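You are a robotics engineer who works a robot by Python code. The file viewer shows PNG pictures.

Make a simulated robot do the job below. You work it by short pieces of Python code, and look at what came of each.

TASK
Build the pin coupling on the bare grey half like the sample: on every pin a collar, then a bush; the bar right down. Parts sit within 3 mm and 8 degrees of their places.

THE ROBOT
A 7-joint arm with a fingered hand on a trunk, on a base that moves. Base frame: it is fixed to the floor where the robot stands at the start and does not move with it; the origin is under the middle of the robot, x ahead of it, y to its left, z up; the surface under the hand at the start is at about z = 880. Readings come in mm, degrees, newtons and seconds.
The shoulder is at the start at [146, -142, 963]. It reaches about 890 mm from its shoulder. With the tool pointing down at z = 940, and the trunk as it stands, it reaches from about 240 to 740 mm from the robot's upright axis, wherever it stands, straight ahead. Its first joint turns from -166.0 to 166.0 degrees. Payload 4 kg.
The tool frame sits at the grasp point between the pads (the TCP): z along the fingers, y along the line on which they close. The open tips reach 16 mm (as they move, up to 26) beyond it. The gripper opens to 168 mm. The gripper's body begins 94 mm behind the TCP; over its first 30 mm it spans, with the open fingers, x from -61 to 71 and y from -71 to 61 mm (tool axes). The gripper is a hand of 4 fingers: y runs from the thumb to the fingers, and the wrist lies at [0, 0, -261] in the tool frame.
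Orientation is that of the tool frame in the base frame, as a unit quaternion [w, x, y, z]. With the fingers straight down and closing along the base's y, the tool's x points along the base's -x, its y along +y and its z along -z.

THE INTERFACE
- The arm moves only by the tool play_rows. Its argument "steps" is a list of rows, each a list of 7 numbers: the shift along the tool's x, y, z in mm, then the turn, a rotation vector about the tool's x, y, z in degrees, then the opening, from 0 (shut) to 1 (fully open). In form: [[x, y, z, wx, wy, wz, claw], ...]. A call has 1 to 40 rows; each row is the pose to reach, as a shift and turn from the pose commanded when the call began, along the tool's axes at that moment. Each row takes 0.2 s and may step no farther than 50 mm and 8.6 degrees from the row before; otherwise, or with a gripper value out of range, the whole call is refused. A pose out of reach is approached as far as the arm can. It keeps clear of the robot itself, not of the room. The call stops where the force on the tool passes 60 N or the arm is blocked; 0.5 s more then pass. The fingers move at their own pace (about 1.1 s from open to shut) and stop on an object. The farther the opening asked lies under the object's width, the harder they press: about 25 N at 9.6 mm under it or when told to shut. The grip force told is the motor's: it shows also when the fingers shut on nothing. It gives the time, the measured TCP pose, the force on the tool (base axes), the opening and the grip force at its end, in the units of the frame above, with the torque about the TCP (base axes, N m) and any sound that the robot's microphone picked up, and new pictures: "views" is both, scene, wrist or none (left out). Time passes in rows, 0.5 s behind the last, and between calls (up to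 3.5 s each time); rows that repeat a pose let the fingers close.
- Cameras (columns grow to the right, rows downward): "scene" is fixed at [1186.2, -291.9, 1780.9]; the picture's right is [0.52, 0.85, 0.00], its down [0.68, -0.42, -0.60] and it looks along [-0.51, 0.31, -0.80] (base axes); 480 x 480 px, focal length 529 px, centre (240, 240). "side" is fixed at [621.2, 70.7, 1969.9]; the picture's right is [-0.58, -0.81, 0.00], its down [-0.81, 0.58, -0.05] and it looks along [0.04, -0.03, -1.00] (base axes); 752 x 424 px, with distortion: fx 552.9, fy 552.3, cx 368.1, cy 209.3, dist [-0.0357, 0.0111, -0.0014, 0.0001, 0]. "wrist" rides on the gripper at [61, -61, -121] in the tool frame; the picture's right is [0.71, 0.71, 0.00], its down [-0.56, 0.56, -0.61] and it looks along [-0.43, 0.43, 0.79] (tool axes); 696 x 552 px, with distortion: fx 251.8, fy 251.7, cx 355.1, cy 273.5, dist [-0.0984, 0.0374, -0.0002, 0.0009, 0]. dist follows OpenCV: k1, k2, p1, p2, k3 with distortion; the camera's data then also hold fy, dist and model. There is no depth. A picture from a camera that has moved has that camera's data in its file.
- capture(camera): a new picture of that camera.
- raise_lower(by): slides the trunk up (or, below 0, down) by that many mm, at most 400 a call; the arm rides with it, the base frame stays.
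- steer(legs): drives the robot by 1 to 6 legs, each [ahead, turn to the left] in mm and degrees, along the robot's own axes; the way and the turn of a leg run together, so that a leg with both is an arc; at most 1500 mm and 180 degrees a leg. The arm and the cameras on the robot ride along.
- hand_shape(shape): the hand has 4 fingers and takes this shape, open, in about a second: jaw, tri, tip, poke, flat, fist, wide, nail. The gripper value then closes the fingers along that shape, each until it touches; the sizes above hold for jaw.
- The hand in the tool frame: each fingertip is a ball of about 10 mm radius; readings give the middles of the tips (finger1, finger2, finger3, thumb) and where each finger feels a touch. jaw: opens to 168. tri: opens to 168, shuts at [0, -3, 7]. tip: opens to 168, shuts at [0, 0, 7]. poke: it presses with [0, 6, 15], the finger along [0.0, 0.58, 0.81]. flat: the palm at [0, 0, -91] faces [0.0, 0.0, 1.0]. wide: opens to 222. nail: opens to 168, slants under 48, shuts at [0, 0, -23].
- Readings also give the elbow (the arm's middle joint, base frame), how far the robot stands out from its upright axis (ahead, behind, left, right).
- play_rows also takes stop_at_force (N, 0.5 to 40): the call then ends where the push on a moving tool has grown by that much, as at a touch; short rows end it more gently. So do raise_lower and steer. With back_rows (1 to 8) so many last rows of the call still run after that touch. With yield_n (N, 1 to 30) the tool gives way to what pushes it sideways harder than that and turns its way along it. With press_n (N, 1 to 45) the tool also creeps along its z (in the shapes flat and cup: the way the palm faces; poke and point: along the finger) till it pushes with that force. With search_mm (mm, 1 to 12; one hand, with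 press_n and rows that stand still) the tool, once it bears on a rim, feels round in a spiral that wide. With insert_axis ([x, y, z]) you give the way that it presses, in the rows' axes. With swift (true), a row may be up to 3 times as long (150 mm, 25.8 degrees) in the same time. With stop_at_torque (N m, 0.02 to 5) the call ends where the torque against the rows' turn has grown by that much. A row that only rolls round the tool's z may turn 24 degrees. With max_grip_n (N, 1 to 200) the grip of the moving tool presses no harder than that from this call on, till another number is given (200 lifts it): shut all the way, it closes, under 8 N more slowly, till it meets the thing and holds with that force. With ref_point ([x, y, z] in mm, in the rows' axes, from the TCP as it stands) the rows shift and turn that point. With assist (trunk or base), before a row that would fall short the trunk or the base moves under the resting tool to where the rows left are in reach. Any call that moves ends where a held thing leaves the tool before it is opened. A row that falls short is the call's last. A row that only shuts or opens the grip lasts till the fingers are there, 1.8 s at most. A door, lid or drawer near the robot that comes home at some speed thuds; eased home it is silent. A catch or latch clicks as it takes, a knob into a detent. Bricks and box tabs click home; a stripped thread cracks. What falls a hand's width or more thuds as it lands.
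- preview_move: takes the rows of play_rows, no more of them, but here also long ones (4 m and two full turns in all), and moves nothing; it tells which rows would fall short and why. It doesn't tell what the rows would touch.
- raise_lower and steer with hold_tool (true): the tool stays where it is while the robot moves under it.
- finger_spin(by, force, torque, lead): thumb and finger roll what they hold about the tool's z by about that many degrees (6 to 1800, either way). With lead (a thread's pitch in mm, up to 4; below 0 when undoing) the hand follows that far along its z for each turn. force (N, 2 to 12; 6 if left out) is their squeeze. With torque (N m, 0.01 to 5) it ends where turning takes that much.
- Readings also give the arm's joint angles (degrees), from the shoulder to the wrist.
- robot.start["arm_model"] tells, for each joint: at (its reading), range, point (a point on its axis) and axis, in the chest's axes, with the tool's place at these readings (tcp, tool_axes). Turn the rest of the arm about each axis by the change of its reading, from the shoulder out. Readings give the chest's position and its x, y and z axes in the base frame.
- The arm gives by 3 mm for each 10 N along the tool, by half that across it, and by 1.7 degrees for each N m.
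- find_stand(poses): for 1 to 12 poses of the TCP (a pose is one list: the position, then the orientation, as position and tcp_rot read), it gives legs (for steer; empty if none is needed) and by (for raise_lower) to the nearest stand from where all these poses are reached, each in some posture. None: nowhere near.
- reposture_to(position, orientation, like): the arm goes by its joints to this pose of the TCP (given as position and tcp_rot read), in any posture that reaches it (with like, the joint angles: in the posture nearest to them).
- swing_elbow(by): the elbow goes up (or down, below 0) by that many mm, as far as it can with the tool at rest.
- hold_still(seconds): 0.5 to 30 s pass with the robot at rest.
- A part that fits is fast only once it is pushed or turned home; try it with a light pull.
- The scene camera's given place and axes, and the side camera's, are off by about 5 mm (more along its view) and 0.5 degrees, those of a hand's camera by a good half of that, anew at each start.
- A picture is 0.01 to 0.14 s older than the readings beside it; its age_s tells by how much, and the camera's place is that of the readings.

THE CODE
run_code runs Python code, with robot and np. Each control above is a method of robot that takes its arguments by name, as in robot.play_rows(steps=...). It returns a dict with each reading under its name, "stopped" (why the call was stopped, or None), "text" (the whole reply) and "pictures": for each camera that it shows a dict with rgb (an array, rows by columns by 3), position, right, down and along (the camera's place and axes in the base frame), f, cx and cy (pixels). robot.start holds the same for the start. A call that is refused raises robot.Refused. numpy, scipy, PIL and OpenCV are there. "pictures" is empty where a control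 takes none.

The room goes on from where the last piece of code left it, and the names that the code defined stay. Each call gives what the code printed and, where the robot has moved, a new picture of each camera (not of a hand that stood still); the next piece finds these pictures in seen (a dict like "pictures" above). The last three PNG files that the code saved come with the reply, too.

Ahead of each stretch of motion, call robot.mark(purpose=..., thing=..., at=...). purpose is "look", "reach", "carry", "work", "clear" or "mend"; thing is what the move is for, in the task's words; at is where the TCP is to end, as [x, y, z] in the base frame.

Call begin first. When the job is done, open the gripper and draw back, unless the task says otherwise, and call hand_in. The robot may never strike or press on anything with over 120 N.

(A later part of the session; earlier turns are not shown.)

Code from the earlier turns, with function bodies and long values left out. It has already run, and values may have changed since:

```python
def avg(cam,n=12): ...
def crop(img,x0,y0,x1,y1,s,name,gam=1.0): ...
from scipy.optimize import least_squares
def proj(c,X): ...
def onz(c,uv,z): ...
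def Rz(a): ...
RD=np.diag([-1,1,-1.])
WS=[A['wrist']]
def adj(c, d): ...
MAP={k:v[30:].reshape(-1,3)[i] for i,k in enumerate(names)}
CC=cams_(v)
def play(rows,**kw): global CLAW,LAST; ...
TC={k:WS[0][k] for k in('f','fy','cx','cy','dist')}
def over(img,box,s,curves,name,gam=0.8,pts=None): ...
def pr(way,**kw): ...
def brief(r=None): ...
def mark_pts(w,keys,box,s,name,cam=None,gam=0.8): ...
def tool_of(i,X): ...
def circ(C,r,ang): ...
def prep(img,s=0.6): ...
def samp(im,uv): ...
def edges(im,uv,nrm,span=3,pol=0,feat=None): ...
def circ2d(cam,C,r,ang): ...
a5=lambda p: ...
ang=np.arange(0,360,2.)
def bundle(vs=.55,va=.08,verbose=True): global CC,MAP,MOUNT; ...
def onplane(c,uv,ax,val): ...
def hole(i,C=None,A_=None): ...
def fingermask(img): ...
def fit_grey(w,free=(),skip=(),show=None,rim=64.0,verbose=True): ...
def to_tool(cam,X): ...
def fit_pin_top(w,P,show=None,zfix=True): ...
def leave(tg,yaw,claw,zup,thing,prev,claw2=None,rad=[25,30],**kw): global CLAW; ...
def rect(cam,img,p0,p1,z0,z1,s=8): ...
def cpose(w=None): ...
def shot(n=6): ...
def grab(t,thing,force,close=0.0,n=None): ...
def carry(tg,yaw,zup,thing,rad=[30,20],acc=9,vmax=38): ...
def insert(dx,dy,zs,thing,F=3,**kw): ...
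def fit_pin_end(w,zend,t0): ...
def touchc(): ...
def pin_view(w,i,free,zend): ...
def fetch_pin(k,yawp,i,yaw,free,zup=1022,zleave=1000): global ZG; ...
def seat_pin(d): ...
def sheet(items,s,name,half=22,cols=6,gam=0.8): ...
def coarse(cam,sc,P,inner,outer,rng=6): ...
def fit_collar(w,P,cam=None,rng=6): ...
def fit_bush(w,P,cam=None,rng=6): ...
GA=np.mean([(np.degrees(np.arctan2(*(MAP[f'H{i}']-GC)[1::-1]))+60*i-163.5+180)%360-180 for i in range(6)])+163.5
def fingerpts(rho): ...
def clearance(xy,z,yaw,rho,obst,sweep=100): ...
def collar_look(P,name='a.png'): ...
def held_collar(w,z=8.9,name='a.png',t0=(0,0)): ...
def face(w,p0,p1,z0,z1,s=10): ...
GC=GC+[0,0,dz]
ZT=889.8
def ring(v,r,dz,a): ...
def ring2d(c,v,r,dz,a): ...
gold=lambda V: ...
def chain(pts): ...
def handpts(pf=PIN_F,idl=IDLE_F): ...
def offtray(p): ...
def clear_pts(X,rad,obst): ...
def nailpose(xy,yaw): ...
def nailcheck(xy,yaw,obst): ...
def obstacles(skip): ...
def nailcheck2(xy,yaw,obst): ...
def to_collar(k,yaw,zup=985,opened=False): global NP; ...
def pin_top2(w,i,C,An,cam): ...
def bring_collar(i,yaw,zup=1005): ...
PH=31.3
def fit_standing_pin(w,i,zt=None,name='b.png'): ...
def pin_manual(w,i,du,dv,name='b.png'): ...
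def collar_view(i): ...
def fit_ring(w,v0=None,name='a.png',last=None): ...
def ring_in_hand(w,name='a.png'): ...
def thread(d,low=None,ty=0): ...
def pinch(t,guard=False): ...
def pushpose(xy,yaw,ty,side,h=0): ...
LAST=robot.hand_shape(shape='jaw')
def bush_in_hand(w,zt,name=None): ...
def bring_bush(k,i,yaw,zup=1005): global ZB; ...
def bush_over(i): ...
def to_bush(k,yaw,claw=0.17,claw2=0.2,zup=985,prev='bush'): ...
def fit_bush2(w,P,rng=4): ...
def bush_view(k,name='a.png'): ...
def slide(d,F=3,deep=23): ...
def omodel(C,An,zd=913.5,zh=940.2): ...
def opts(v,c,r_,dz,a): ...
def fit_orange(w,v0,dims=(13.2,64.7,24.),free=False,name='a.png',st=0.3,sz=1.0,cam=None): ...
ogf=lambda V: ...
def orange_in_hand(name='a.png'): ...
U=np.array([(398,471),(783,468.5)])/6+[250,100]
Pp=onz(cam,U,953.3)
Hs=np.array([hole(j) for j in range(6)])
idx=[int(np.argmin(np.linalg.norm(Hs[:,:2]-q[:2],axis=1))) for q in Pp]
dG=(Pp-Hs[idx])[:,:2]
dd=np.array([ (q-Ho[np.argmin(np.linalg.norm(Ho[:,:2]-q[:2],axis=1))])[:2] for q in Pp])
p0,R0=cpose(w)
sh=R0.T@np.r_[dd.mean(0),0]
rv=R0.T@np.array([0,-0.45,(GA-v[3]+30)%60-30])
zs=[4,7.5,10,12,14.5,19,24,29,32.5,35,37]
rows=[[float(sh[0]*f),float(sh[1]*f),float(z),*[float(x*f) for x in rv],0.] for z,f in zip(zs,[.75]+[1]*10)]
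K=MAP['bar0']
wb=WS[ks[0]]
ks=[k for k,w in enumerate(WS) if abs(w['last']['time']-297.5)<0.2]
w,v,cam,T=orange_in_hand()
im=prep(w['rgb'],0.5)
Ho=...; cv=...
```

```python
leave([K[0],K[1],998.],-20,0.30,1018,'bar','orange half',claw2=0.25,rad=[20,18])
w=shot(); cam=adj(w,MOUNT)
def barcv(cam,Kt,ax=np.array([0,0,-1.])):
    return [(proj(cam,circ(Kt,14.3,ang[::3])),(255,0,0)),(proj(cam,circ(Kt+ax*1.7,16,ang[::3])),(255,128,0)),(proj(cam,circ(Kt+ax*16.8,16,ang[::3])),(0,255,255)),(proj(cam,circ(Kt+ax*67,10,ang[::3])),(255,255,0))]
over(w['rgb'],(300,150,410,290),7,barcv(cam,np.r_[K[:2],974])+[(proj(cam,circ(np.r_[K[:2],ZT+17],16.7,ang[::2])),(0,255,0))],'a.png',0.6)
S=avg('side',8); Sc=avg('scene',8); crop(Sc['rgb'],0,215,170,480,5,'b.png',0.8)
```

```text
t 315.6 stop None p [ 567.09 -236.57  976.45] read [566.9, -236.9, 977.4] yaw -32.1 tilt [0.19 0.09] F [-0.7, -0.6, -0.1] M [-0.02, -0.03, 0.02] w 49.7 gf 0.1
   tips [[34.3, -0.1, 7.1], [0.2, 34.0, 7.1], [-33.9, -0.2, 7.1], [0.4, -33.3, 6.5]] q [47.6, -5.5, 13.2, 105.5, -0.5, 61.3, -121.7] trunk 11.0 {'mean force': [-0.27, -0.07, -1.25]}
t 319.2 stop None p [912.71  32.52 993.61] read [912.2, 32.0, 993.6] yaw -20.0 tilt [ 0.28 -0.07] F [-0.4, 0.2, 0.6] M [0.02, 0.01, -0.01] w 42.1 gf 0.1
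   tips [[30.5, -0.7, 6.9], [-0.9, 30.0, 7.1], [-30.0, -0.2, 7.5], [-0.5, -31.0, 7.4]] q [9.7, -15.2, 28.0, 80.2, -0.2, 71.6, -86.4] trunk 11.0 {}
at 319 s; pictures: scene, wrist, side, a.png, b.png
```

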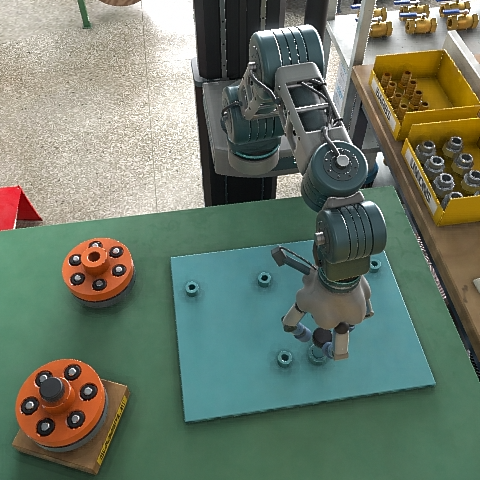

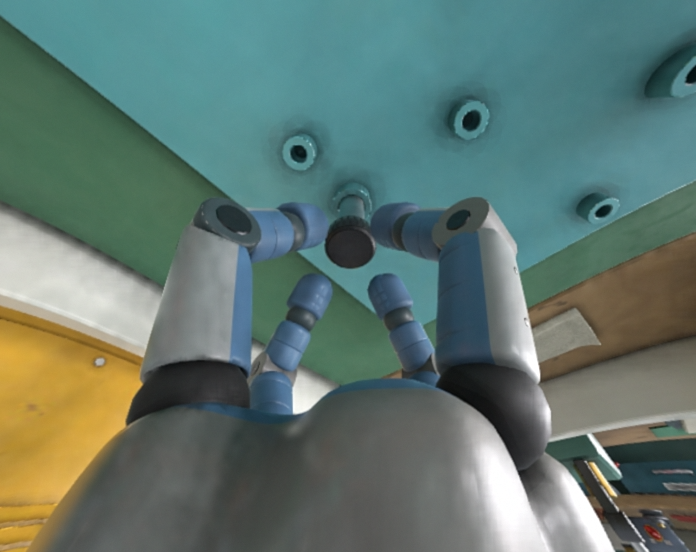

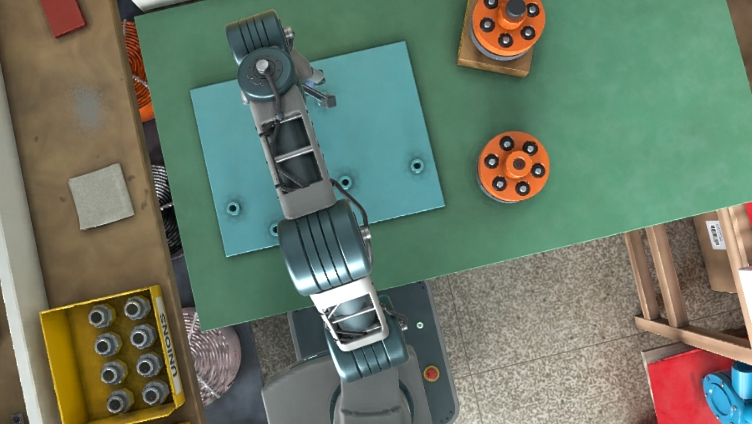

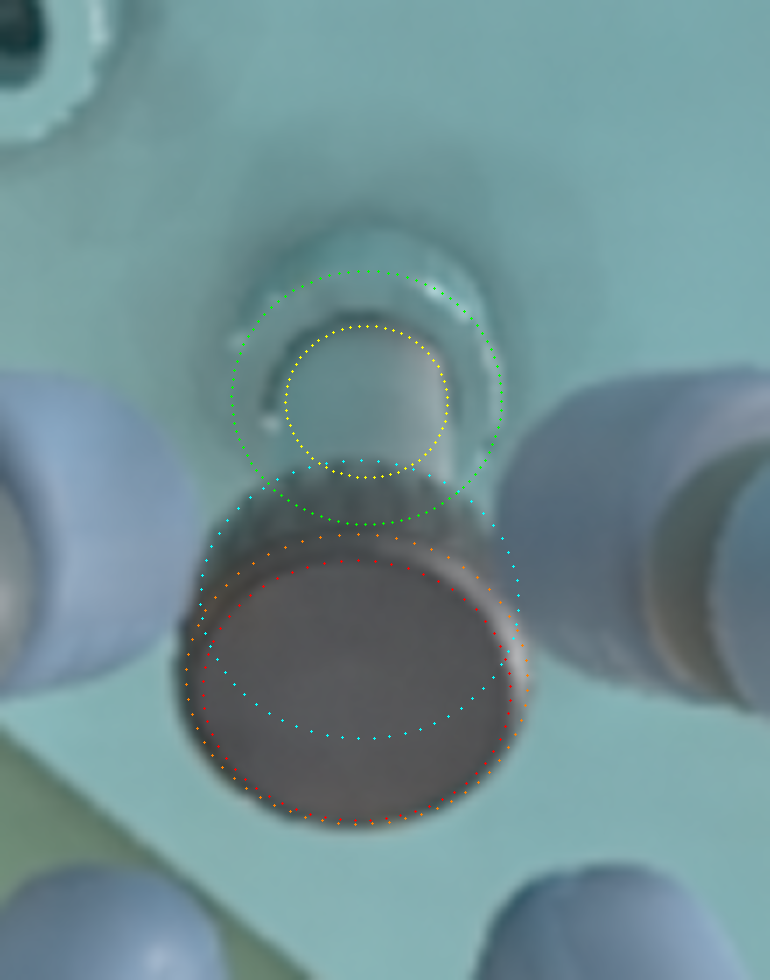

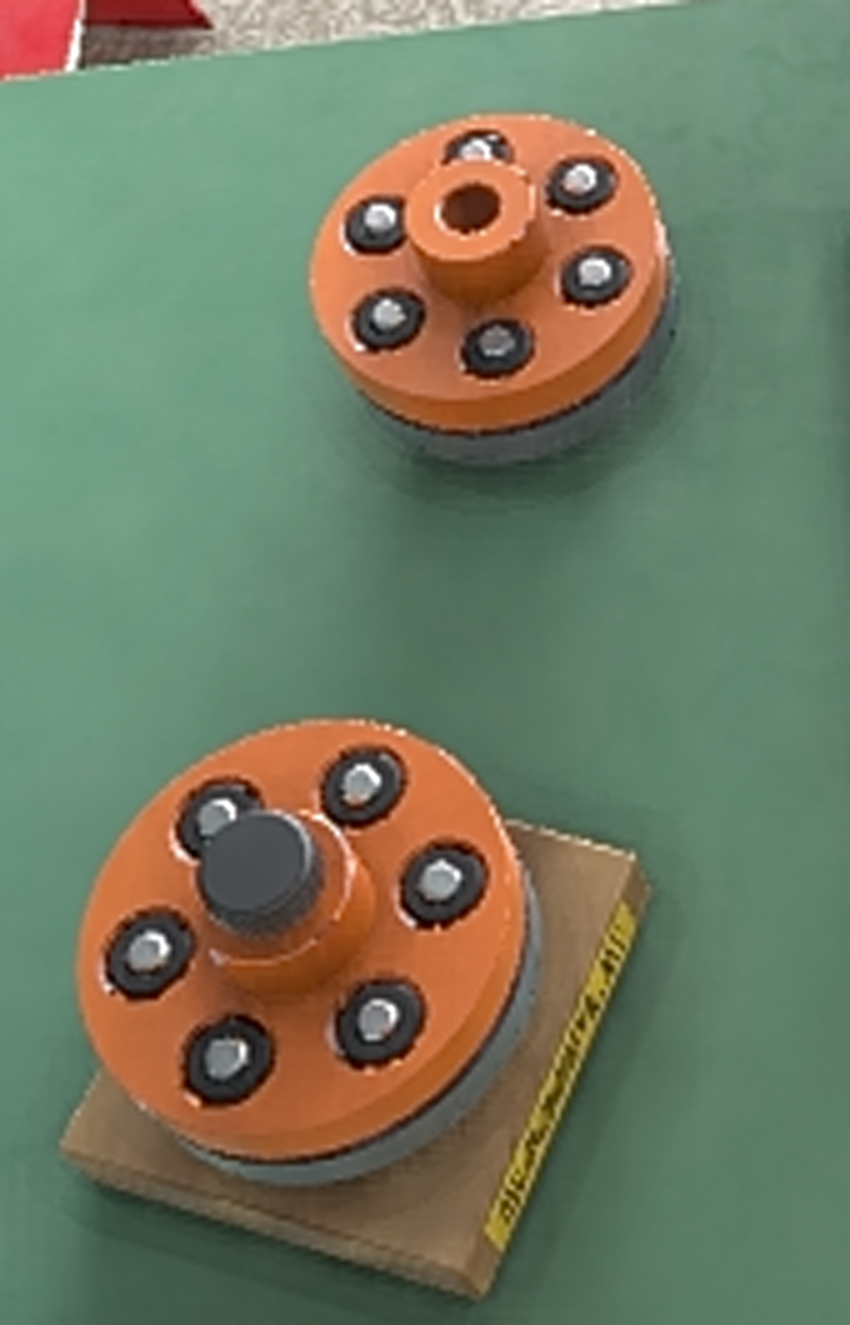

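```python
t=to_tool(cam,np.r_[K[:2],974])+[-0.25,-0.25,0]; print(t)
grab(t+[0.5,-0.7,-1.2],'bar',18); print(LAST['touch'],touchc())
w=shot(); cam=adj(w,MOUNT); print(to_tool(cam,np.r_[K[:2],974]))
over(w['rgb'],(300,160,410,300),7,barcv(cam,np.r_[K[:2],974])+[(proj(cam,circ(np.r_[K[:2],ZT+17],16.7,ang[::2])),(0,255,0))],'a.png',0.6)
```

```text
[-0.32  0.   19.61]
t 321.7 stop None p [913.02  31.41 975.35] read [913.1, 31.1, 976.0] yaw -20.0 tilt [0.32 0.03] F [0.1, -0.7, 0.3] M [0.02, 0.0, 0.02] w 31.0 gf 17.5
   tips [[23.2, 0.7, 6.5], [0.2, 24.0, 6.6], [-24.6, -0.4, 5.8], [0.2, -22.0, 5.5]] q [10.0, -15.5, 29.0, 82.2, -0.2, 68.5, -86.4] trunk 11.0 {'touch': [[16.9, 1.4, 6.2], [-0.3, 17.9, 6.0], [-17.2, 0.2, 6.0], [1.7, -15.9, 6.5]]}
[[16.9, 1.4, 6.2], [-0.3, 17.9, 6.0], [-17.2, 0.2, 6.0], [1.7, -15.9, 6.5]] (array([-0.7,  1. ]), array([0.27, 0.9 , 6.17]))
[0.51 1.2  1.35]
at 322 s; pictures: scene, wrist, side, a.png
```

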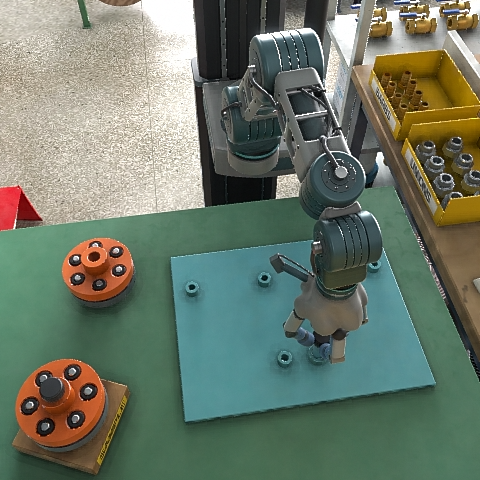

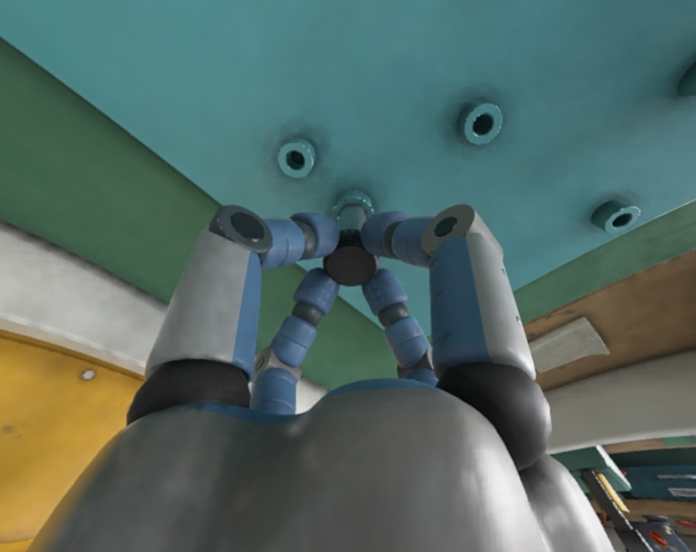

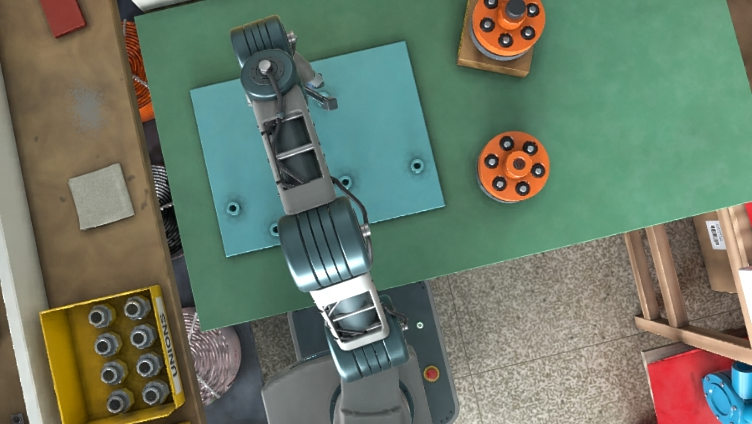

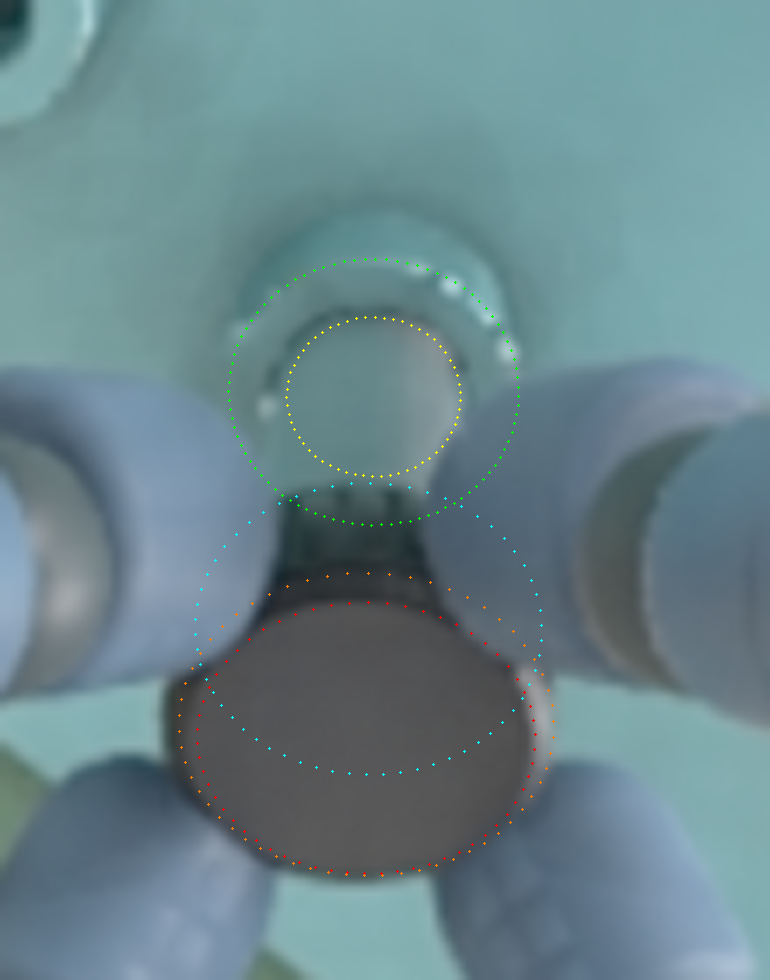

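```python
p0,R0=cpose(); yaw=-45; OC=np.array([567.2,-236.1]); low=np.array([0.4,0.55,85.5])
tg=np.r_[OC,1076]-Rz(yaw)@RD@[low[0],low[1],0]; u=(tg-p0)[:2]; u/=np.linalg.norm(u)
rows=pr([[p0[0],p0[1],1040],[*(p0[:2]+u*140),1088],[tg[0],tg[1],1088],tg],yaw=yaw,rad=[35,60,12],turn=(0.12,0.92),acc=7,vmax=34)
print(robot.preview_move(steps=rows)['text'][:100], np.round(rows[:5],1))
robot.mark(purpose='carry',thing='bar',at=[float(x) for x in tg]); play(rows); brief()
w=shot(); cam=adj(w,MOUNT); ct=adj(TC,MOUNT); HT=np.r_[OC,981.6]; print('bore in tool',to_tool(cam,HT))
cv=[(proj(ct,circ(low-[0,0,1],10,ang[::3])),(255,255,0)),(proj(ct,circ([0.03,0.72,3],16.8,ang[::3])),(255,128,0)),(proj(cam,circ(HT,10.5,ang[::3])),(255,0,0)),(proj(cam,circ(HT-[0,0,.5],23.5,ang[::3])),(0,255,255))]
for j in range(6): cv+=[(proj(cam,circ(hole(j)+[0,0,PH-1],6,ang[::6])),(0,255,0))]
over(w['rgb'],(295,125,415,295),7,cv,'a.png',0.7)
Sc=avg('scene',8); p,R=cpose(); c=CC['scene']
over(Sc['rgb'],(55,185,140,290),10,[(proj(c,circ(p+R@low,10,ang[::5])),(255,255,0)),(proj(c,circ(HT,10.5,ang[::5])),(255,0,0)),(proj(c,circ(HT,23.5,ang[::5])),(0,255,255))],'b.png')
```

```text
every row is in reach
fingertips at the last pose, as now bent (base frame): [[551.0, -220.0, 1072.0 [[ -0.    0.   -3.5   0.    0.    0.    0. ]
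 [ -0.1   0.  -13.8   0.    0.    0.    0. ]
 [ -0.1   0.  -31.1   0.    0.    0.    0. ]
 [  2.7  -4.6 -54.4   0.    0.    0.    0. ]
 [ 14.9 -24.1 -74.4   0.    0.    1.6   0. ]]
t 327.0 stop None p [ 567.01 -236.33 1078.18] read [567.4, -236.9, 1078.9] yaw -44.7 tilt [-0.24 -0.11] F [-0.6, 0.1, -1.6] M [0.03, 0.03, 0.0] w 31.0 gf 17.7
   tips [[23.2, 0.7, 6.5], [0.2, 24.0, 6.6], [-22.9, 0.0, 5.6], [0.2, -22.0, 5.5]] q [44.7, -1.9, 8.2, 91.0, 1.4, 80.7, -111.5] trunk 11.0 {'touch': [[17.4, 1.1, 6.6], [-0.9, 18.0, 6.6], [-17.7, 0.3, 5.7], [1.2, -15.8, 6.5]]}
bore in tool [-0.12  0.72 96.57]
at 327 s; pictures: scene, wrist, side, a.png, b.png
```

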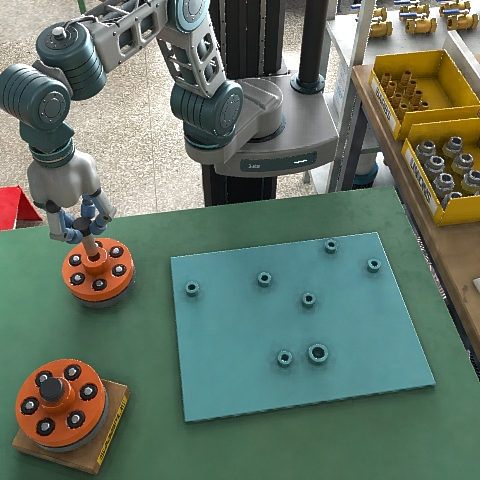

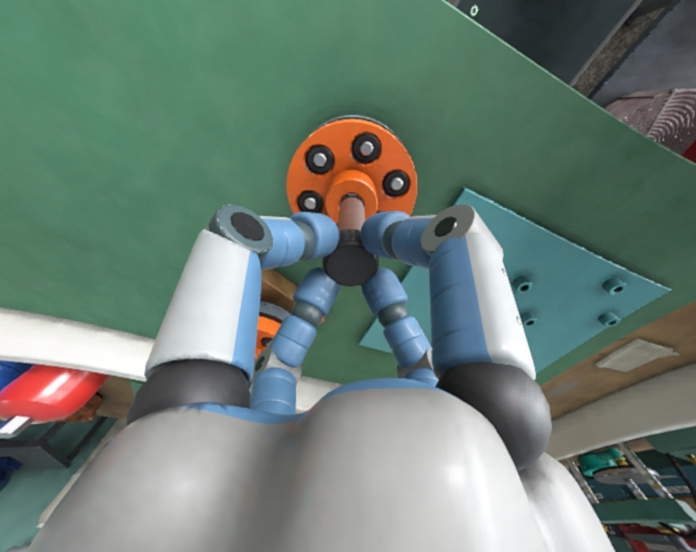

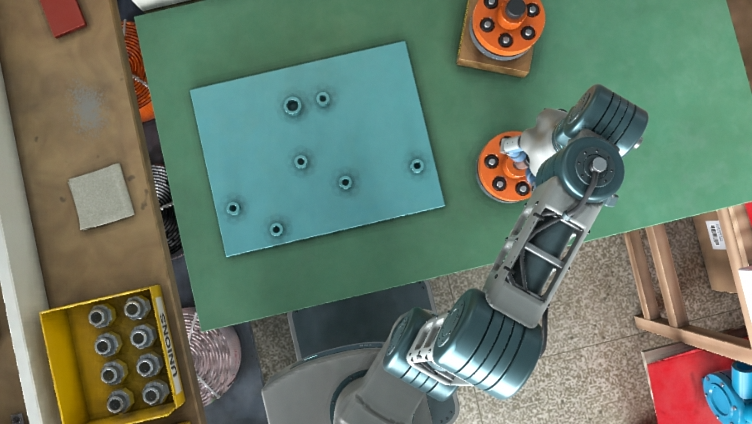

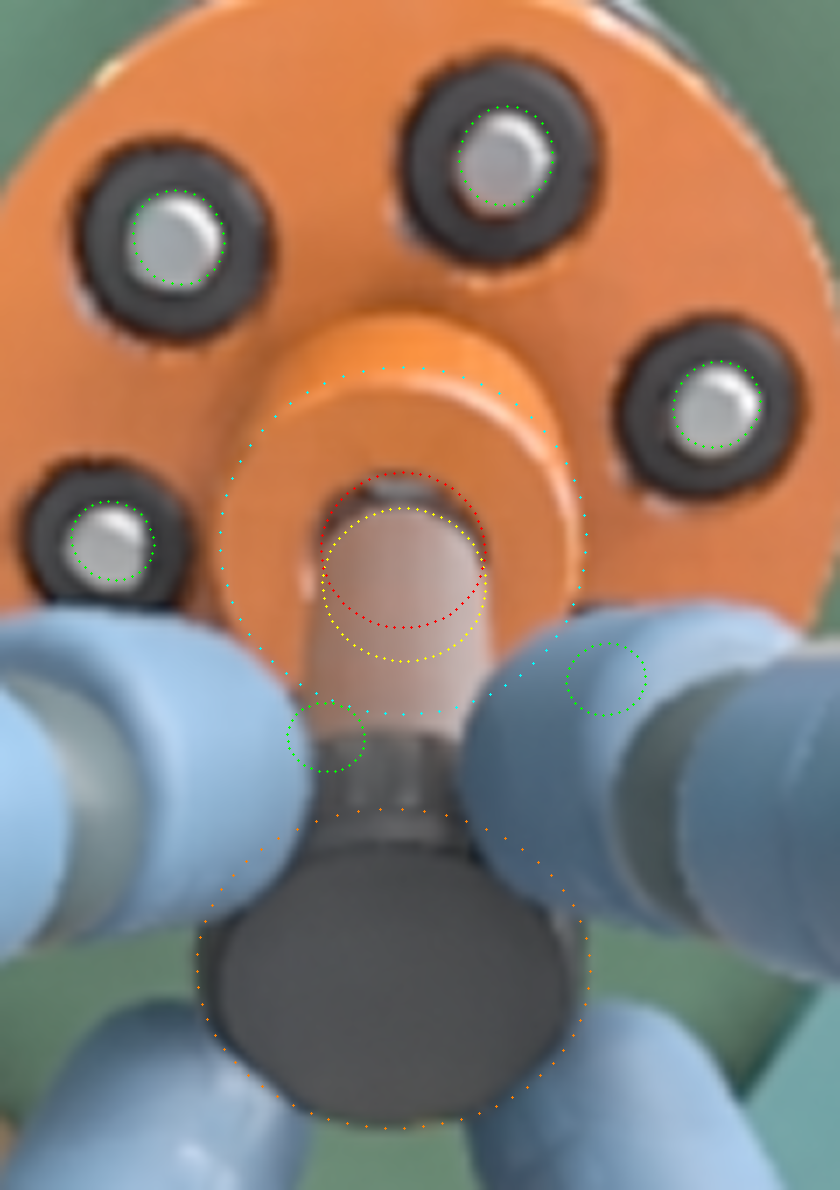

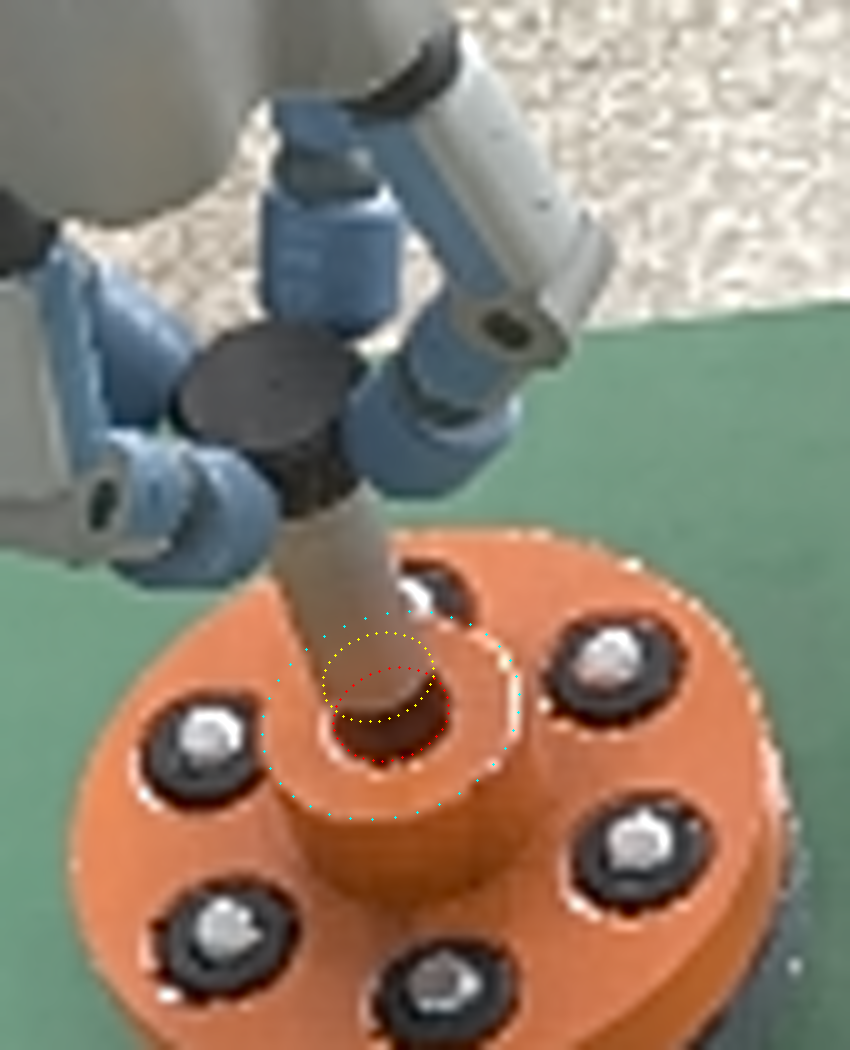

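```python
insert(-1.15,0.8,[5,9,11.5,14,19,27,37,47,55,60,64,70,76,79,81],'bar',F=10); print(LAST.get('touch'))
w=shot(3); crop(w['rgb'],240,110,465,325,5,'a.png',0.7); Sc=avg('scene',8); crop(Sc['rgb'],50,205,150,320,9,'b.png',0.8)
```

```text
t 331.3 stop None p [ 568.55 -236.26 1000.18] read [569.1, -236.1, 1000.3] yaw -44.7 tilt [-0.13 -0.23] F [-0.9, 0.7, 4.6] M [0.02, 0.06, 0.0] w 30.6 gf 18.3
   tips [[23.2, 0.7, 6.5], [0.2, 24.0, 6.6], [-22.9, 0.0, 5.6], [0.2, -22.0, 5.5]] q [44.7, -2.0, 11.2, 103.2, 0.7, 65.5, -110.7] trunk 11.0 {'touch': [[16.1, 1.4, 6.2], [-0.4, 17.8, 5.4], [-16.9, 0.8, 6.4], [1.3, -15.8, 5.7]]}
went 77.99748305995229
[[16.1, 1.4, 6.2], [-0.4, 17.8, 5.4], [-16.9, 0.8, 6.4], [1.3, -15.8, 5.7]]
at 331 s; pictures: scene, wrist, side, a.png, b.png
```

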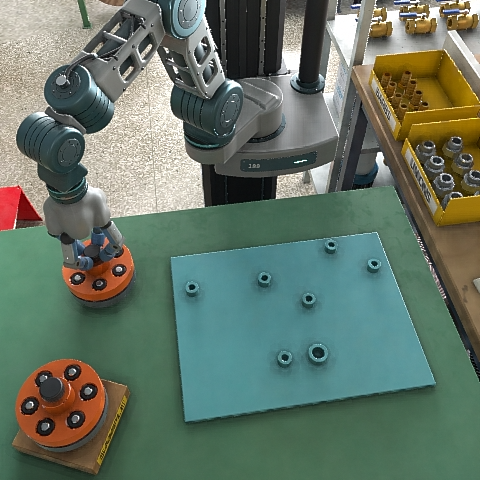

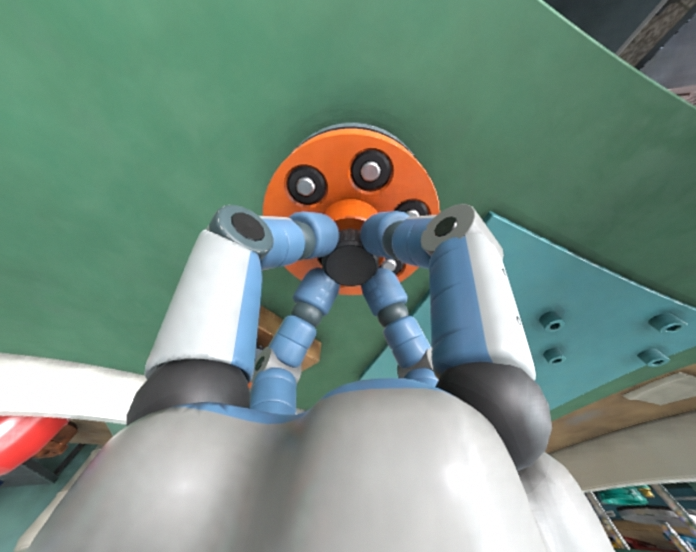

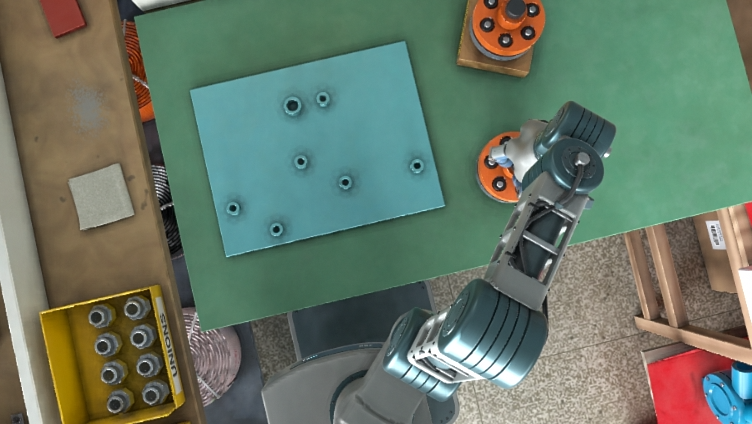

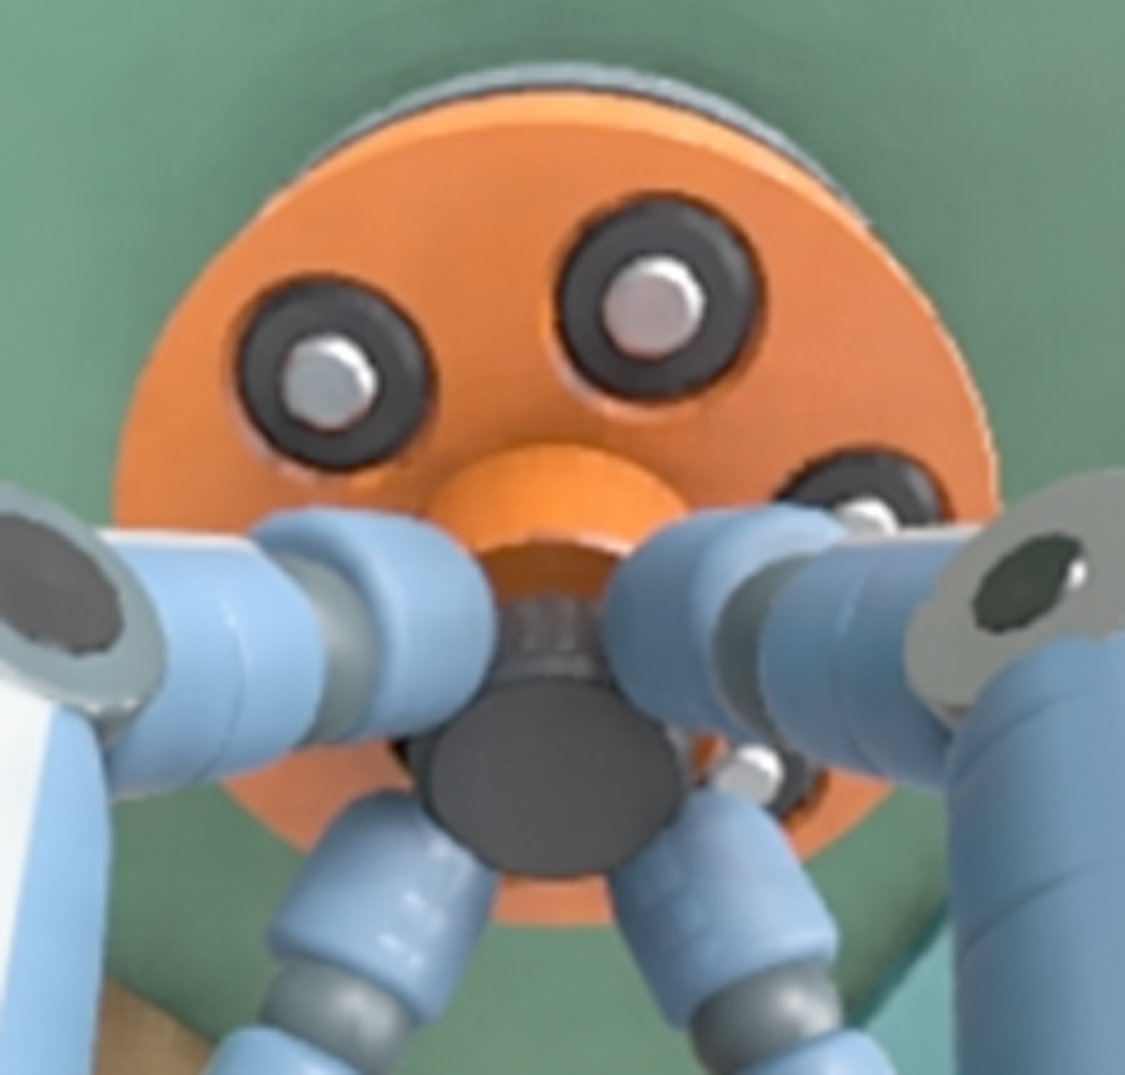

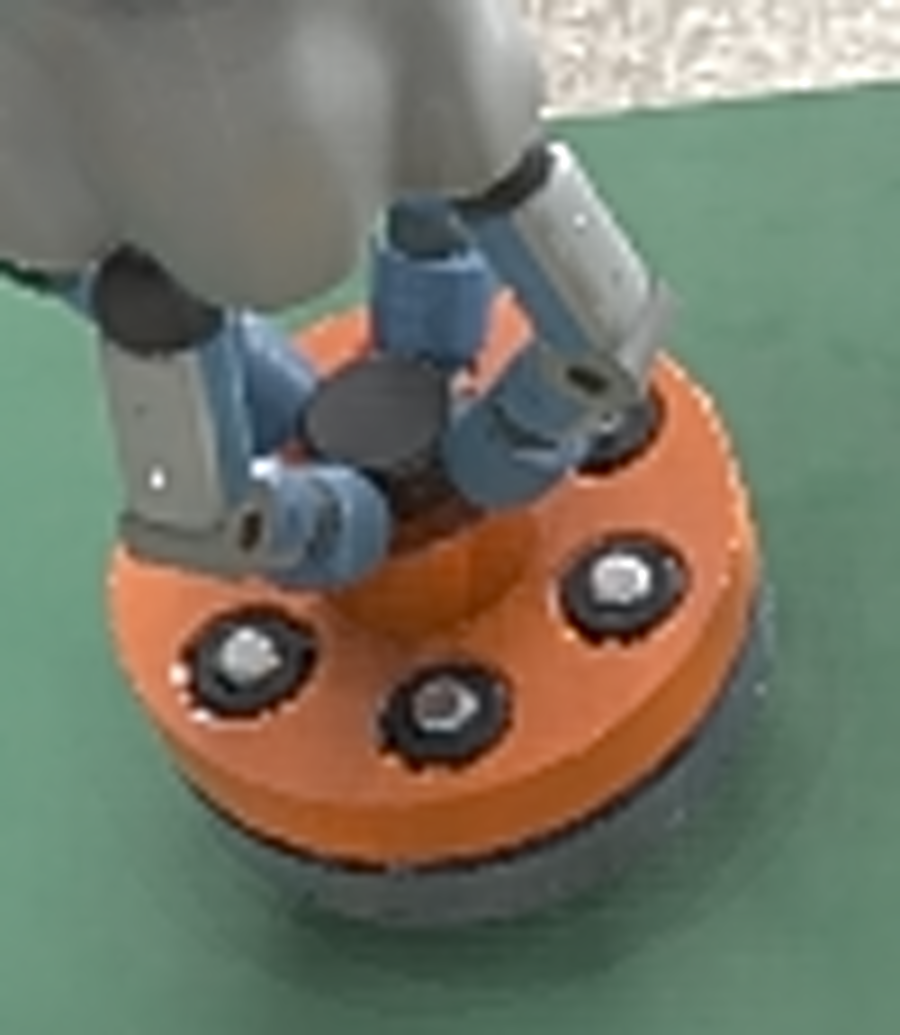

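```python
p0,R0=cpose(); tg=[610.,-110.,1095.]
robot.mark(purpose='clear',thing='bar',at=tg)
play([[0,0,0,0,0,0,0.27]]); brief()
play(pr([[p0[0],p0[1],1060],tg],claw=0.6,clawspan=(0.2,0.7),rad=30,acc=10)); brief()
w=shot(8); cam=adj(w,MOUNT); S=avg('side',10); Sc=avg('scene',10)
def asm(C,An,z0):
    L=[circ([C[0],C[1],z0+30.5],65,ang[::2]),circ([C[0],C[1],z0+58.6],23.3,ang[::4]),circ([C[0],C[1],z0+75.2],15.3,ang[::4])]
    return L+[circ([C[0]+44*np.cos(np.radians(An+60*i)),C[1]+44*np.sin(np.radians(An+60*i)),z0+31.3],5.2,ang[::10]) for i in range(6)]
crop(Sc['rgb'],0,215,170,480,5,'a.png',0.8); crop(S['rgb'],450,0,570,215,6,'b.png',0.8)
u=np.vstack([proj(cam,X) for X in asm(OC,GA,923)]); print(u.min(0),u.max(0))
box=(max(0,int(u[:,0].min())-15),max(0,int(u[:,1].min())-25),min(696,int(u[:,0].max())+35),min(552,int(u[:,1].max())+15))
over(w['rgb'],box,7,[(proj(cam,X),(0,255,255)) for X in asm(OC,GA,923)],'c.png',0.7)
```

```text
t 333.1 stop None p [ 568.42 -236.45 1000.29] read [569.0, -236.3, 1000.4] yaw -44.7 tilt [-0.15 -0.11] F [-0.3, -0.7, -0.5] M [0.0, -0.01, 0.01] w 46.5 gf 0.0
   tips [[31.4, 0.0, 6.4], [0.6, 32.4, 7.0], [-31.9, 0.4, 6.0], [0.7, -32.2, 5.9]] q [44.8, -1.9, 11.2, 103.0, 0.5, 65.7, -110.7] trunk 11.0 {'mean force': [-0.17, -0.5, -0.43]}
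t 335.3 stop None p [ 609.05 -109.65 1092.1 ] read [609.3, -110.2, 1092.3] yaw -44.7 tilt [-0.23 -0.19] F [-0.6, -0.3, 0.4] M [-0.03, -0.02, 0.03] w 100.8 gf 0.1
   tips [[59.4, 0.4, 7.6], [0.2, 59.8, 7.1], [-59.5, 0.4, 7.1], [-0.2, -59.5, 7.7]] q [34.6, -5.3, -11.0, 109.5, 1.9, 81.5, -98.5] trunk 11.0 {}
[150.86  60.65] [289.07 209.32]
at 335 s; pictures: scene, wrist, side, a.png, b.png, c.png
```

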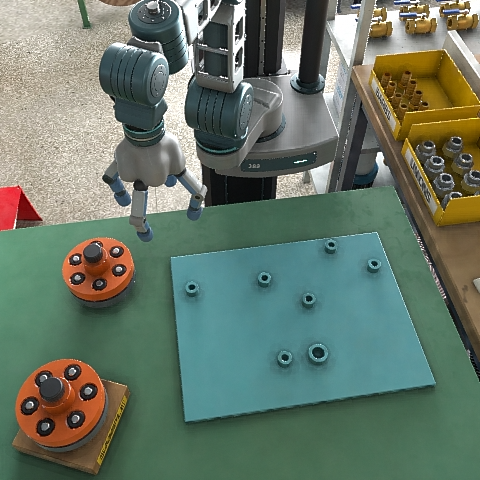

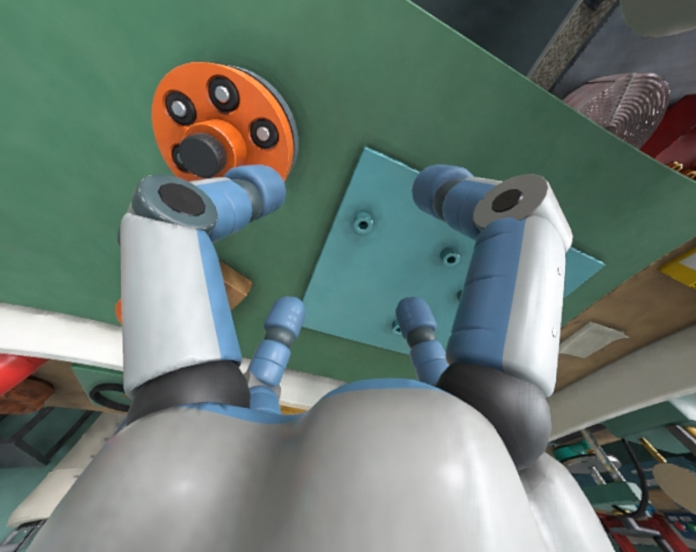

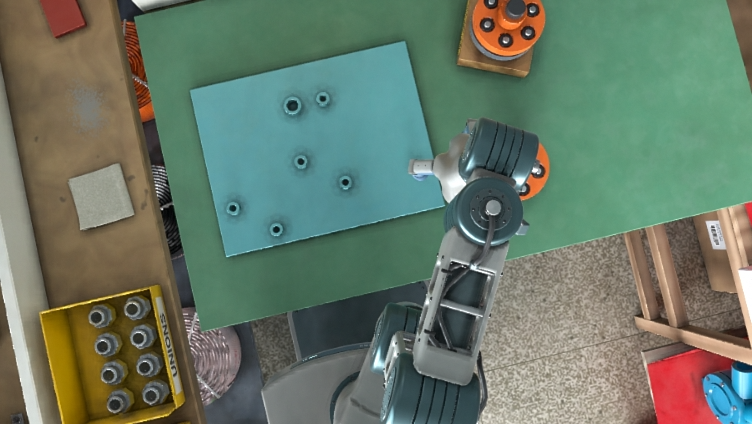

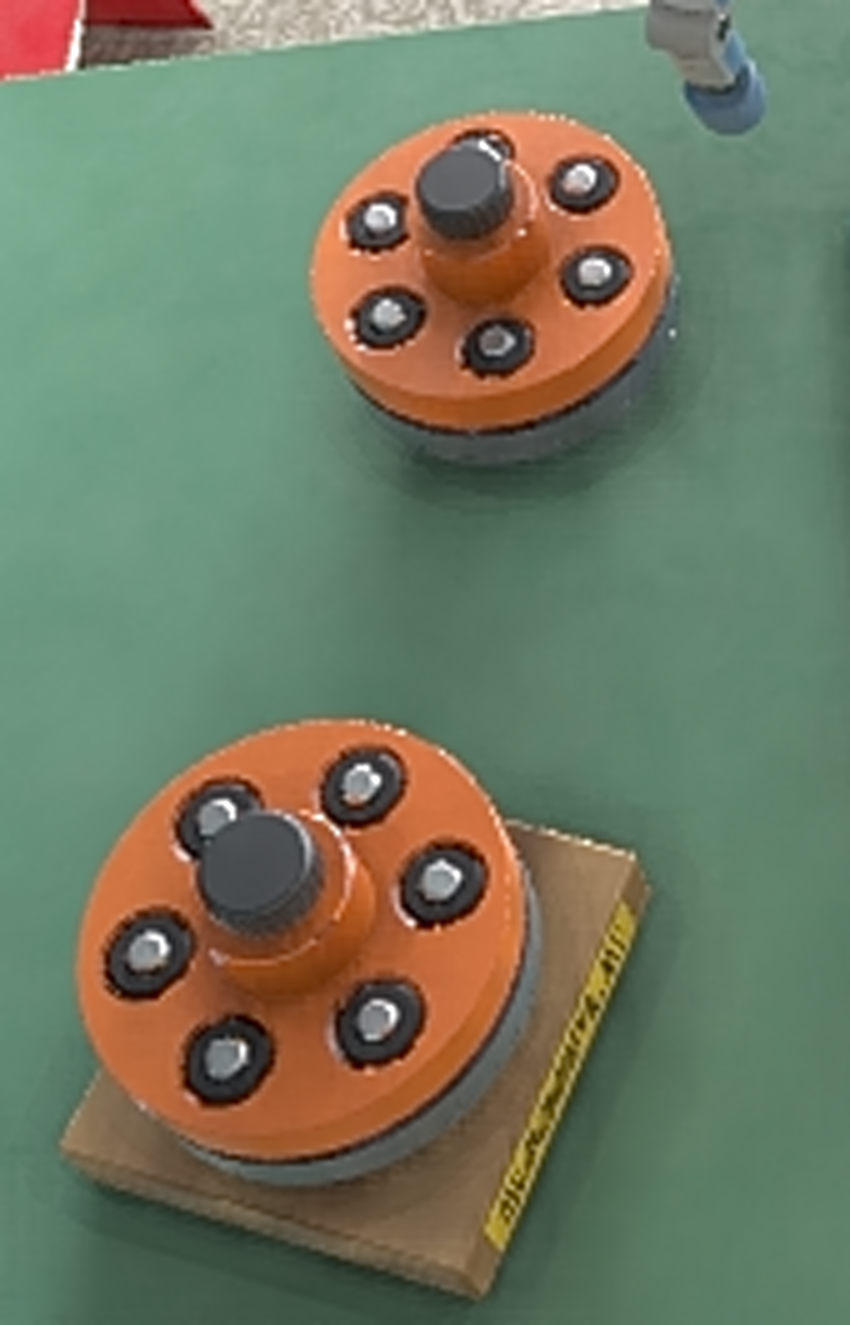

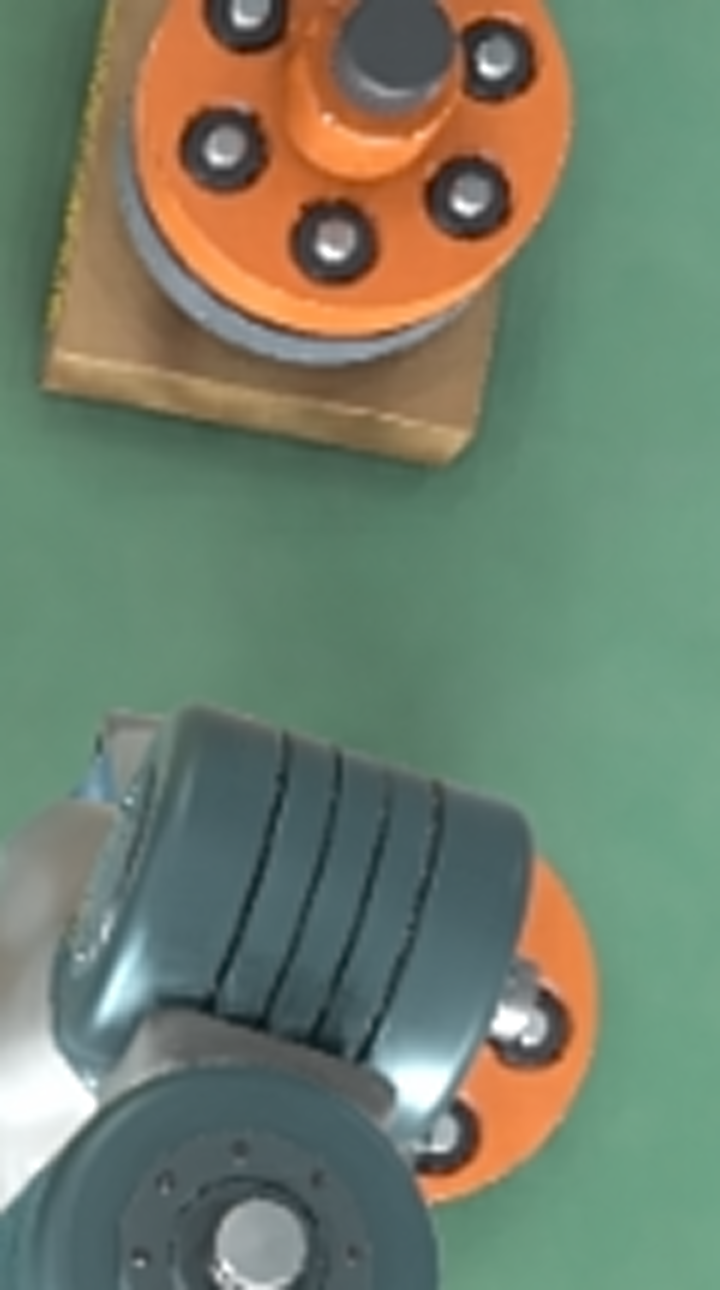

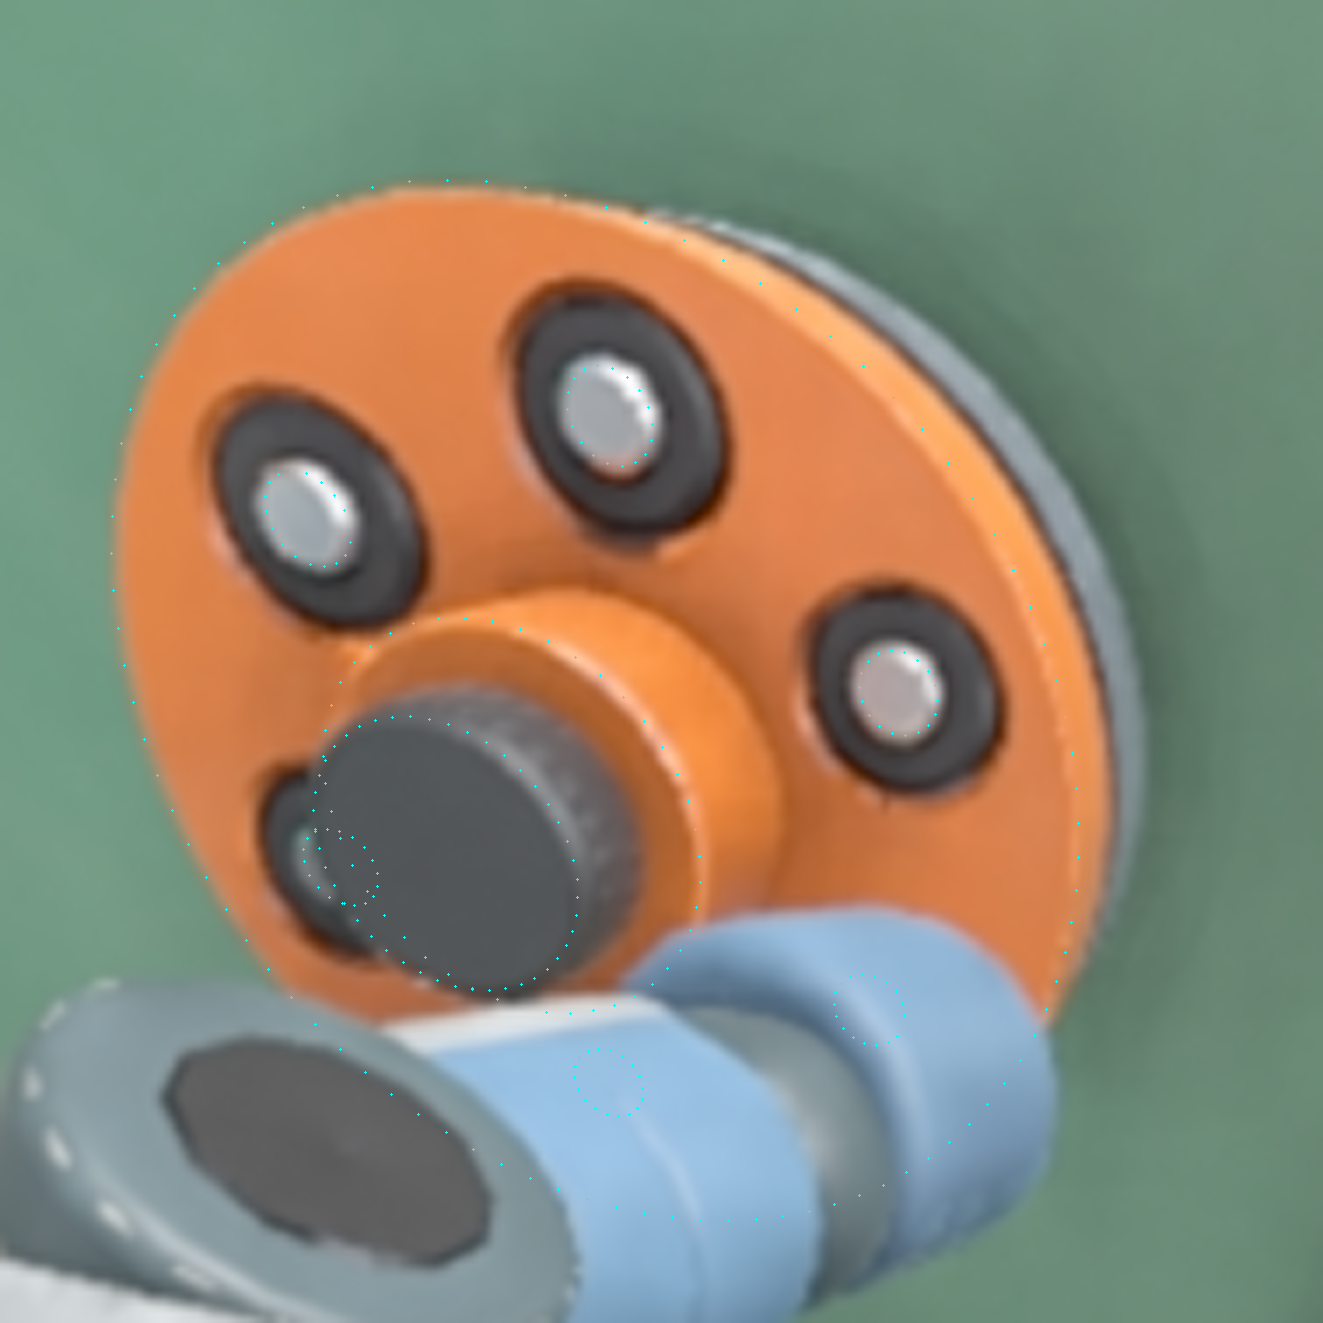

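```python
Us=np.array([(360,783),(440,880),(377,1019),(226,1057),(148,951)])/5+[0,215]
Ud=np.array([(222,145),(336,238),(468,193),(492,55)])/6+[450,0]
def pins(x): return np.array([[x[0]+44*np.cos(np.radians(x[3]+60*i)),x[1]+44*np.sin(np.radians(x[3]+60*i)),x[2]+31.0] for i in range(6)])
def f(x):
    o=[]
    for c,U_ in ((CC['scene'],Us),(CC['side'],Ud)):
        u=proj(c,pins(x)); o+=[(q-u[np.argmin(np.linalg.norm(u-q,axis=1))]) for q in U_]
    return np.concatenate(o)
best=min((least_squares(f,[790,-385,z,a]) for a in (0,20,40) for z in (940,965,990)),key=lambda s:s.cost); x=best.x; print(x,np.abs(best.fun).max())
def asm2(C,An,z0): return asm(C,An,z0)+[circ([C[0],C[1],z0-.5],65,ang[::2])]
over(Sc['rgb'],(5,350,125,465),9,[(proj(CC['scene'],X),(0,255,255)) for X in asm2(x,x[3],x[2])],'a.png')
over(Sc['rgb'],(50,225,150,320),10,[(proj(CC['scene'],X),(0,255,255)) for X in asm2(OC,GA,923)],'b.png')
```

```text
[ 795.51 -381.44  959.19   13.55] 0.30455033290701294
at 335 s; pictures: a.png, b.png
```

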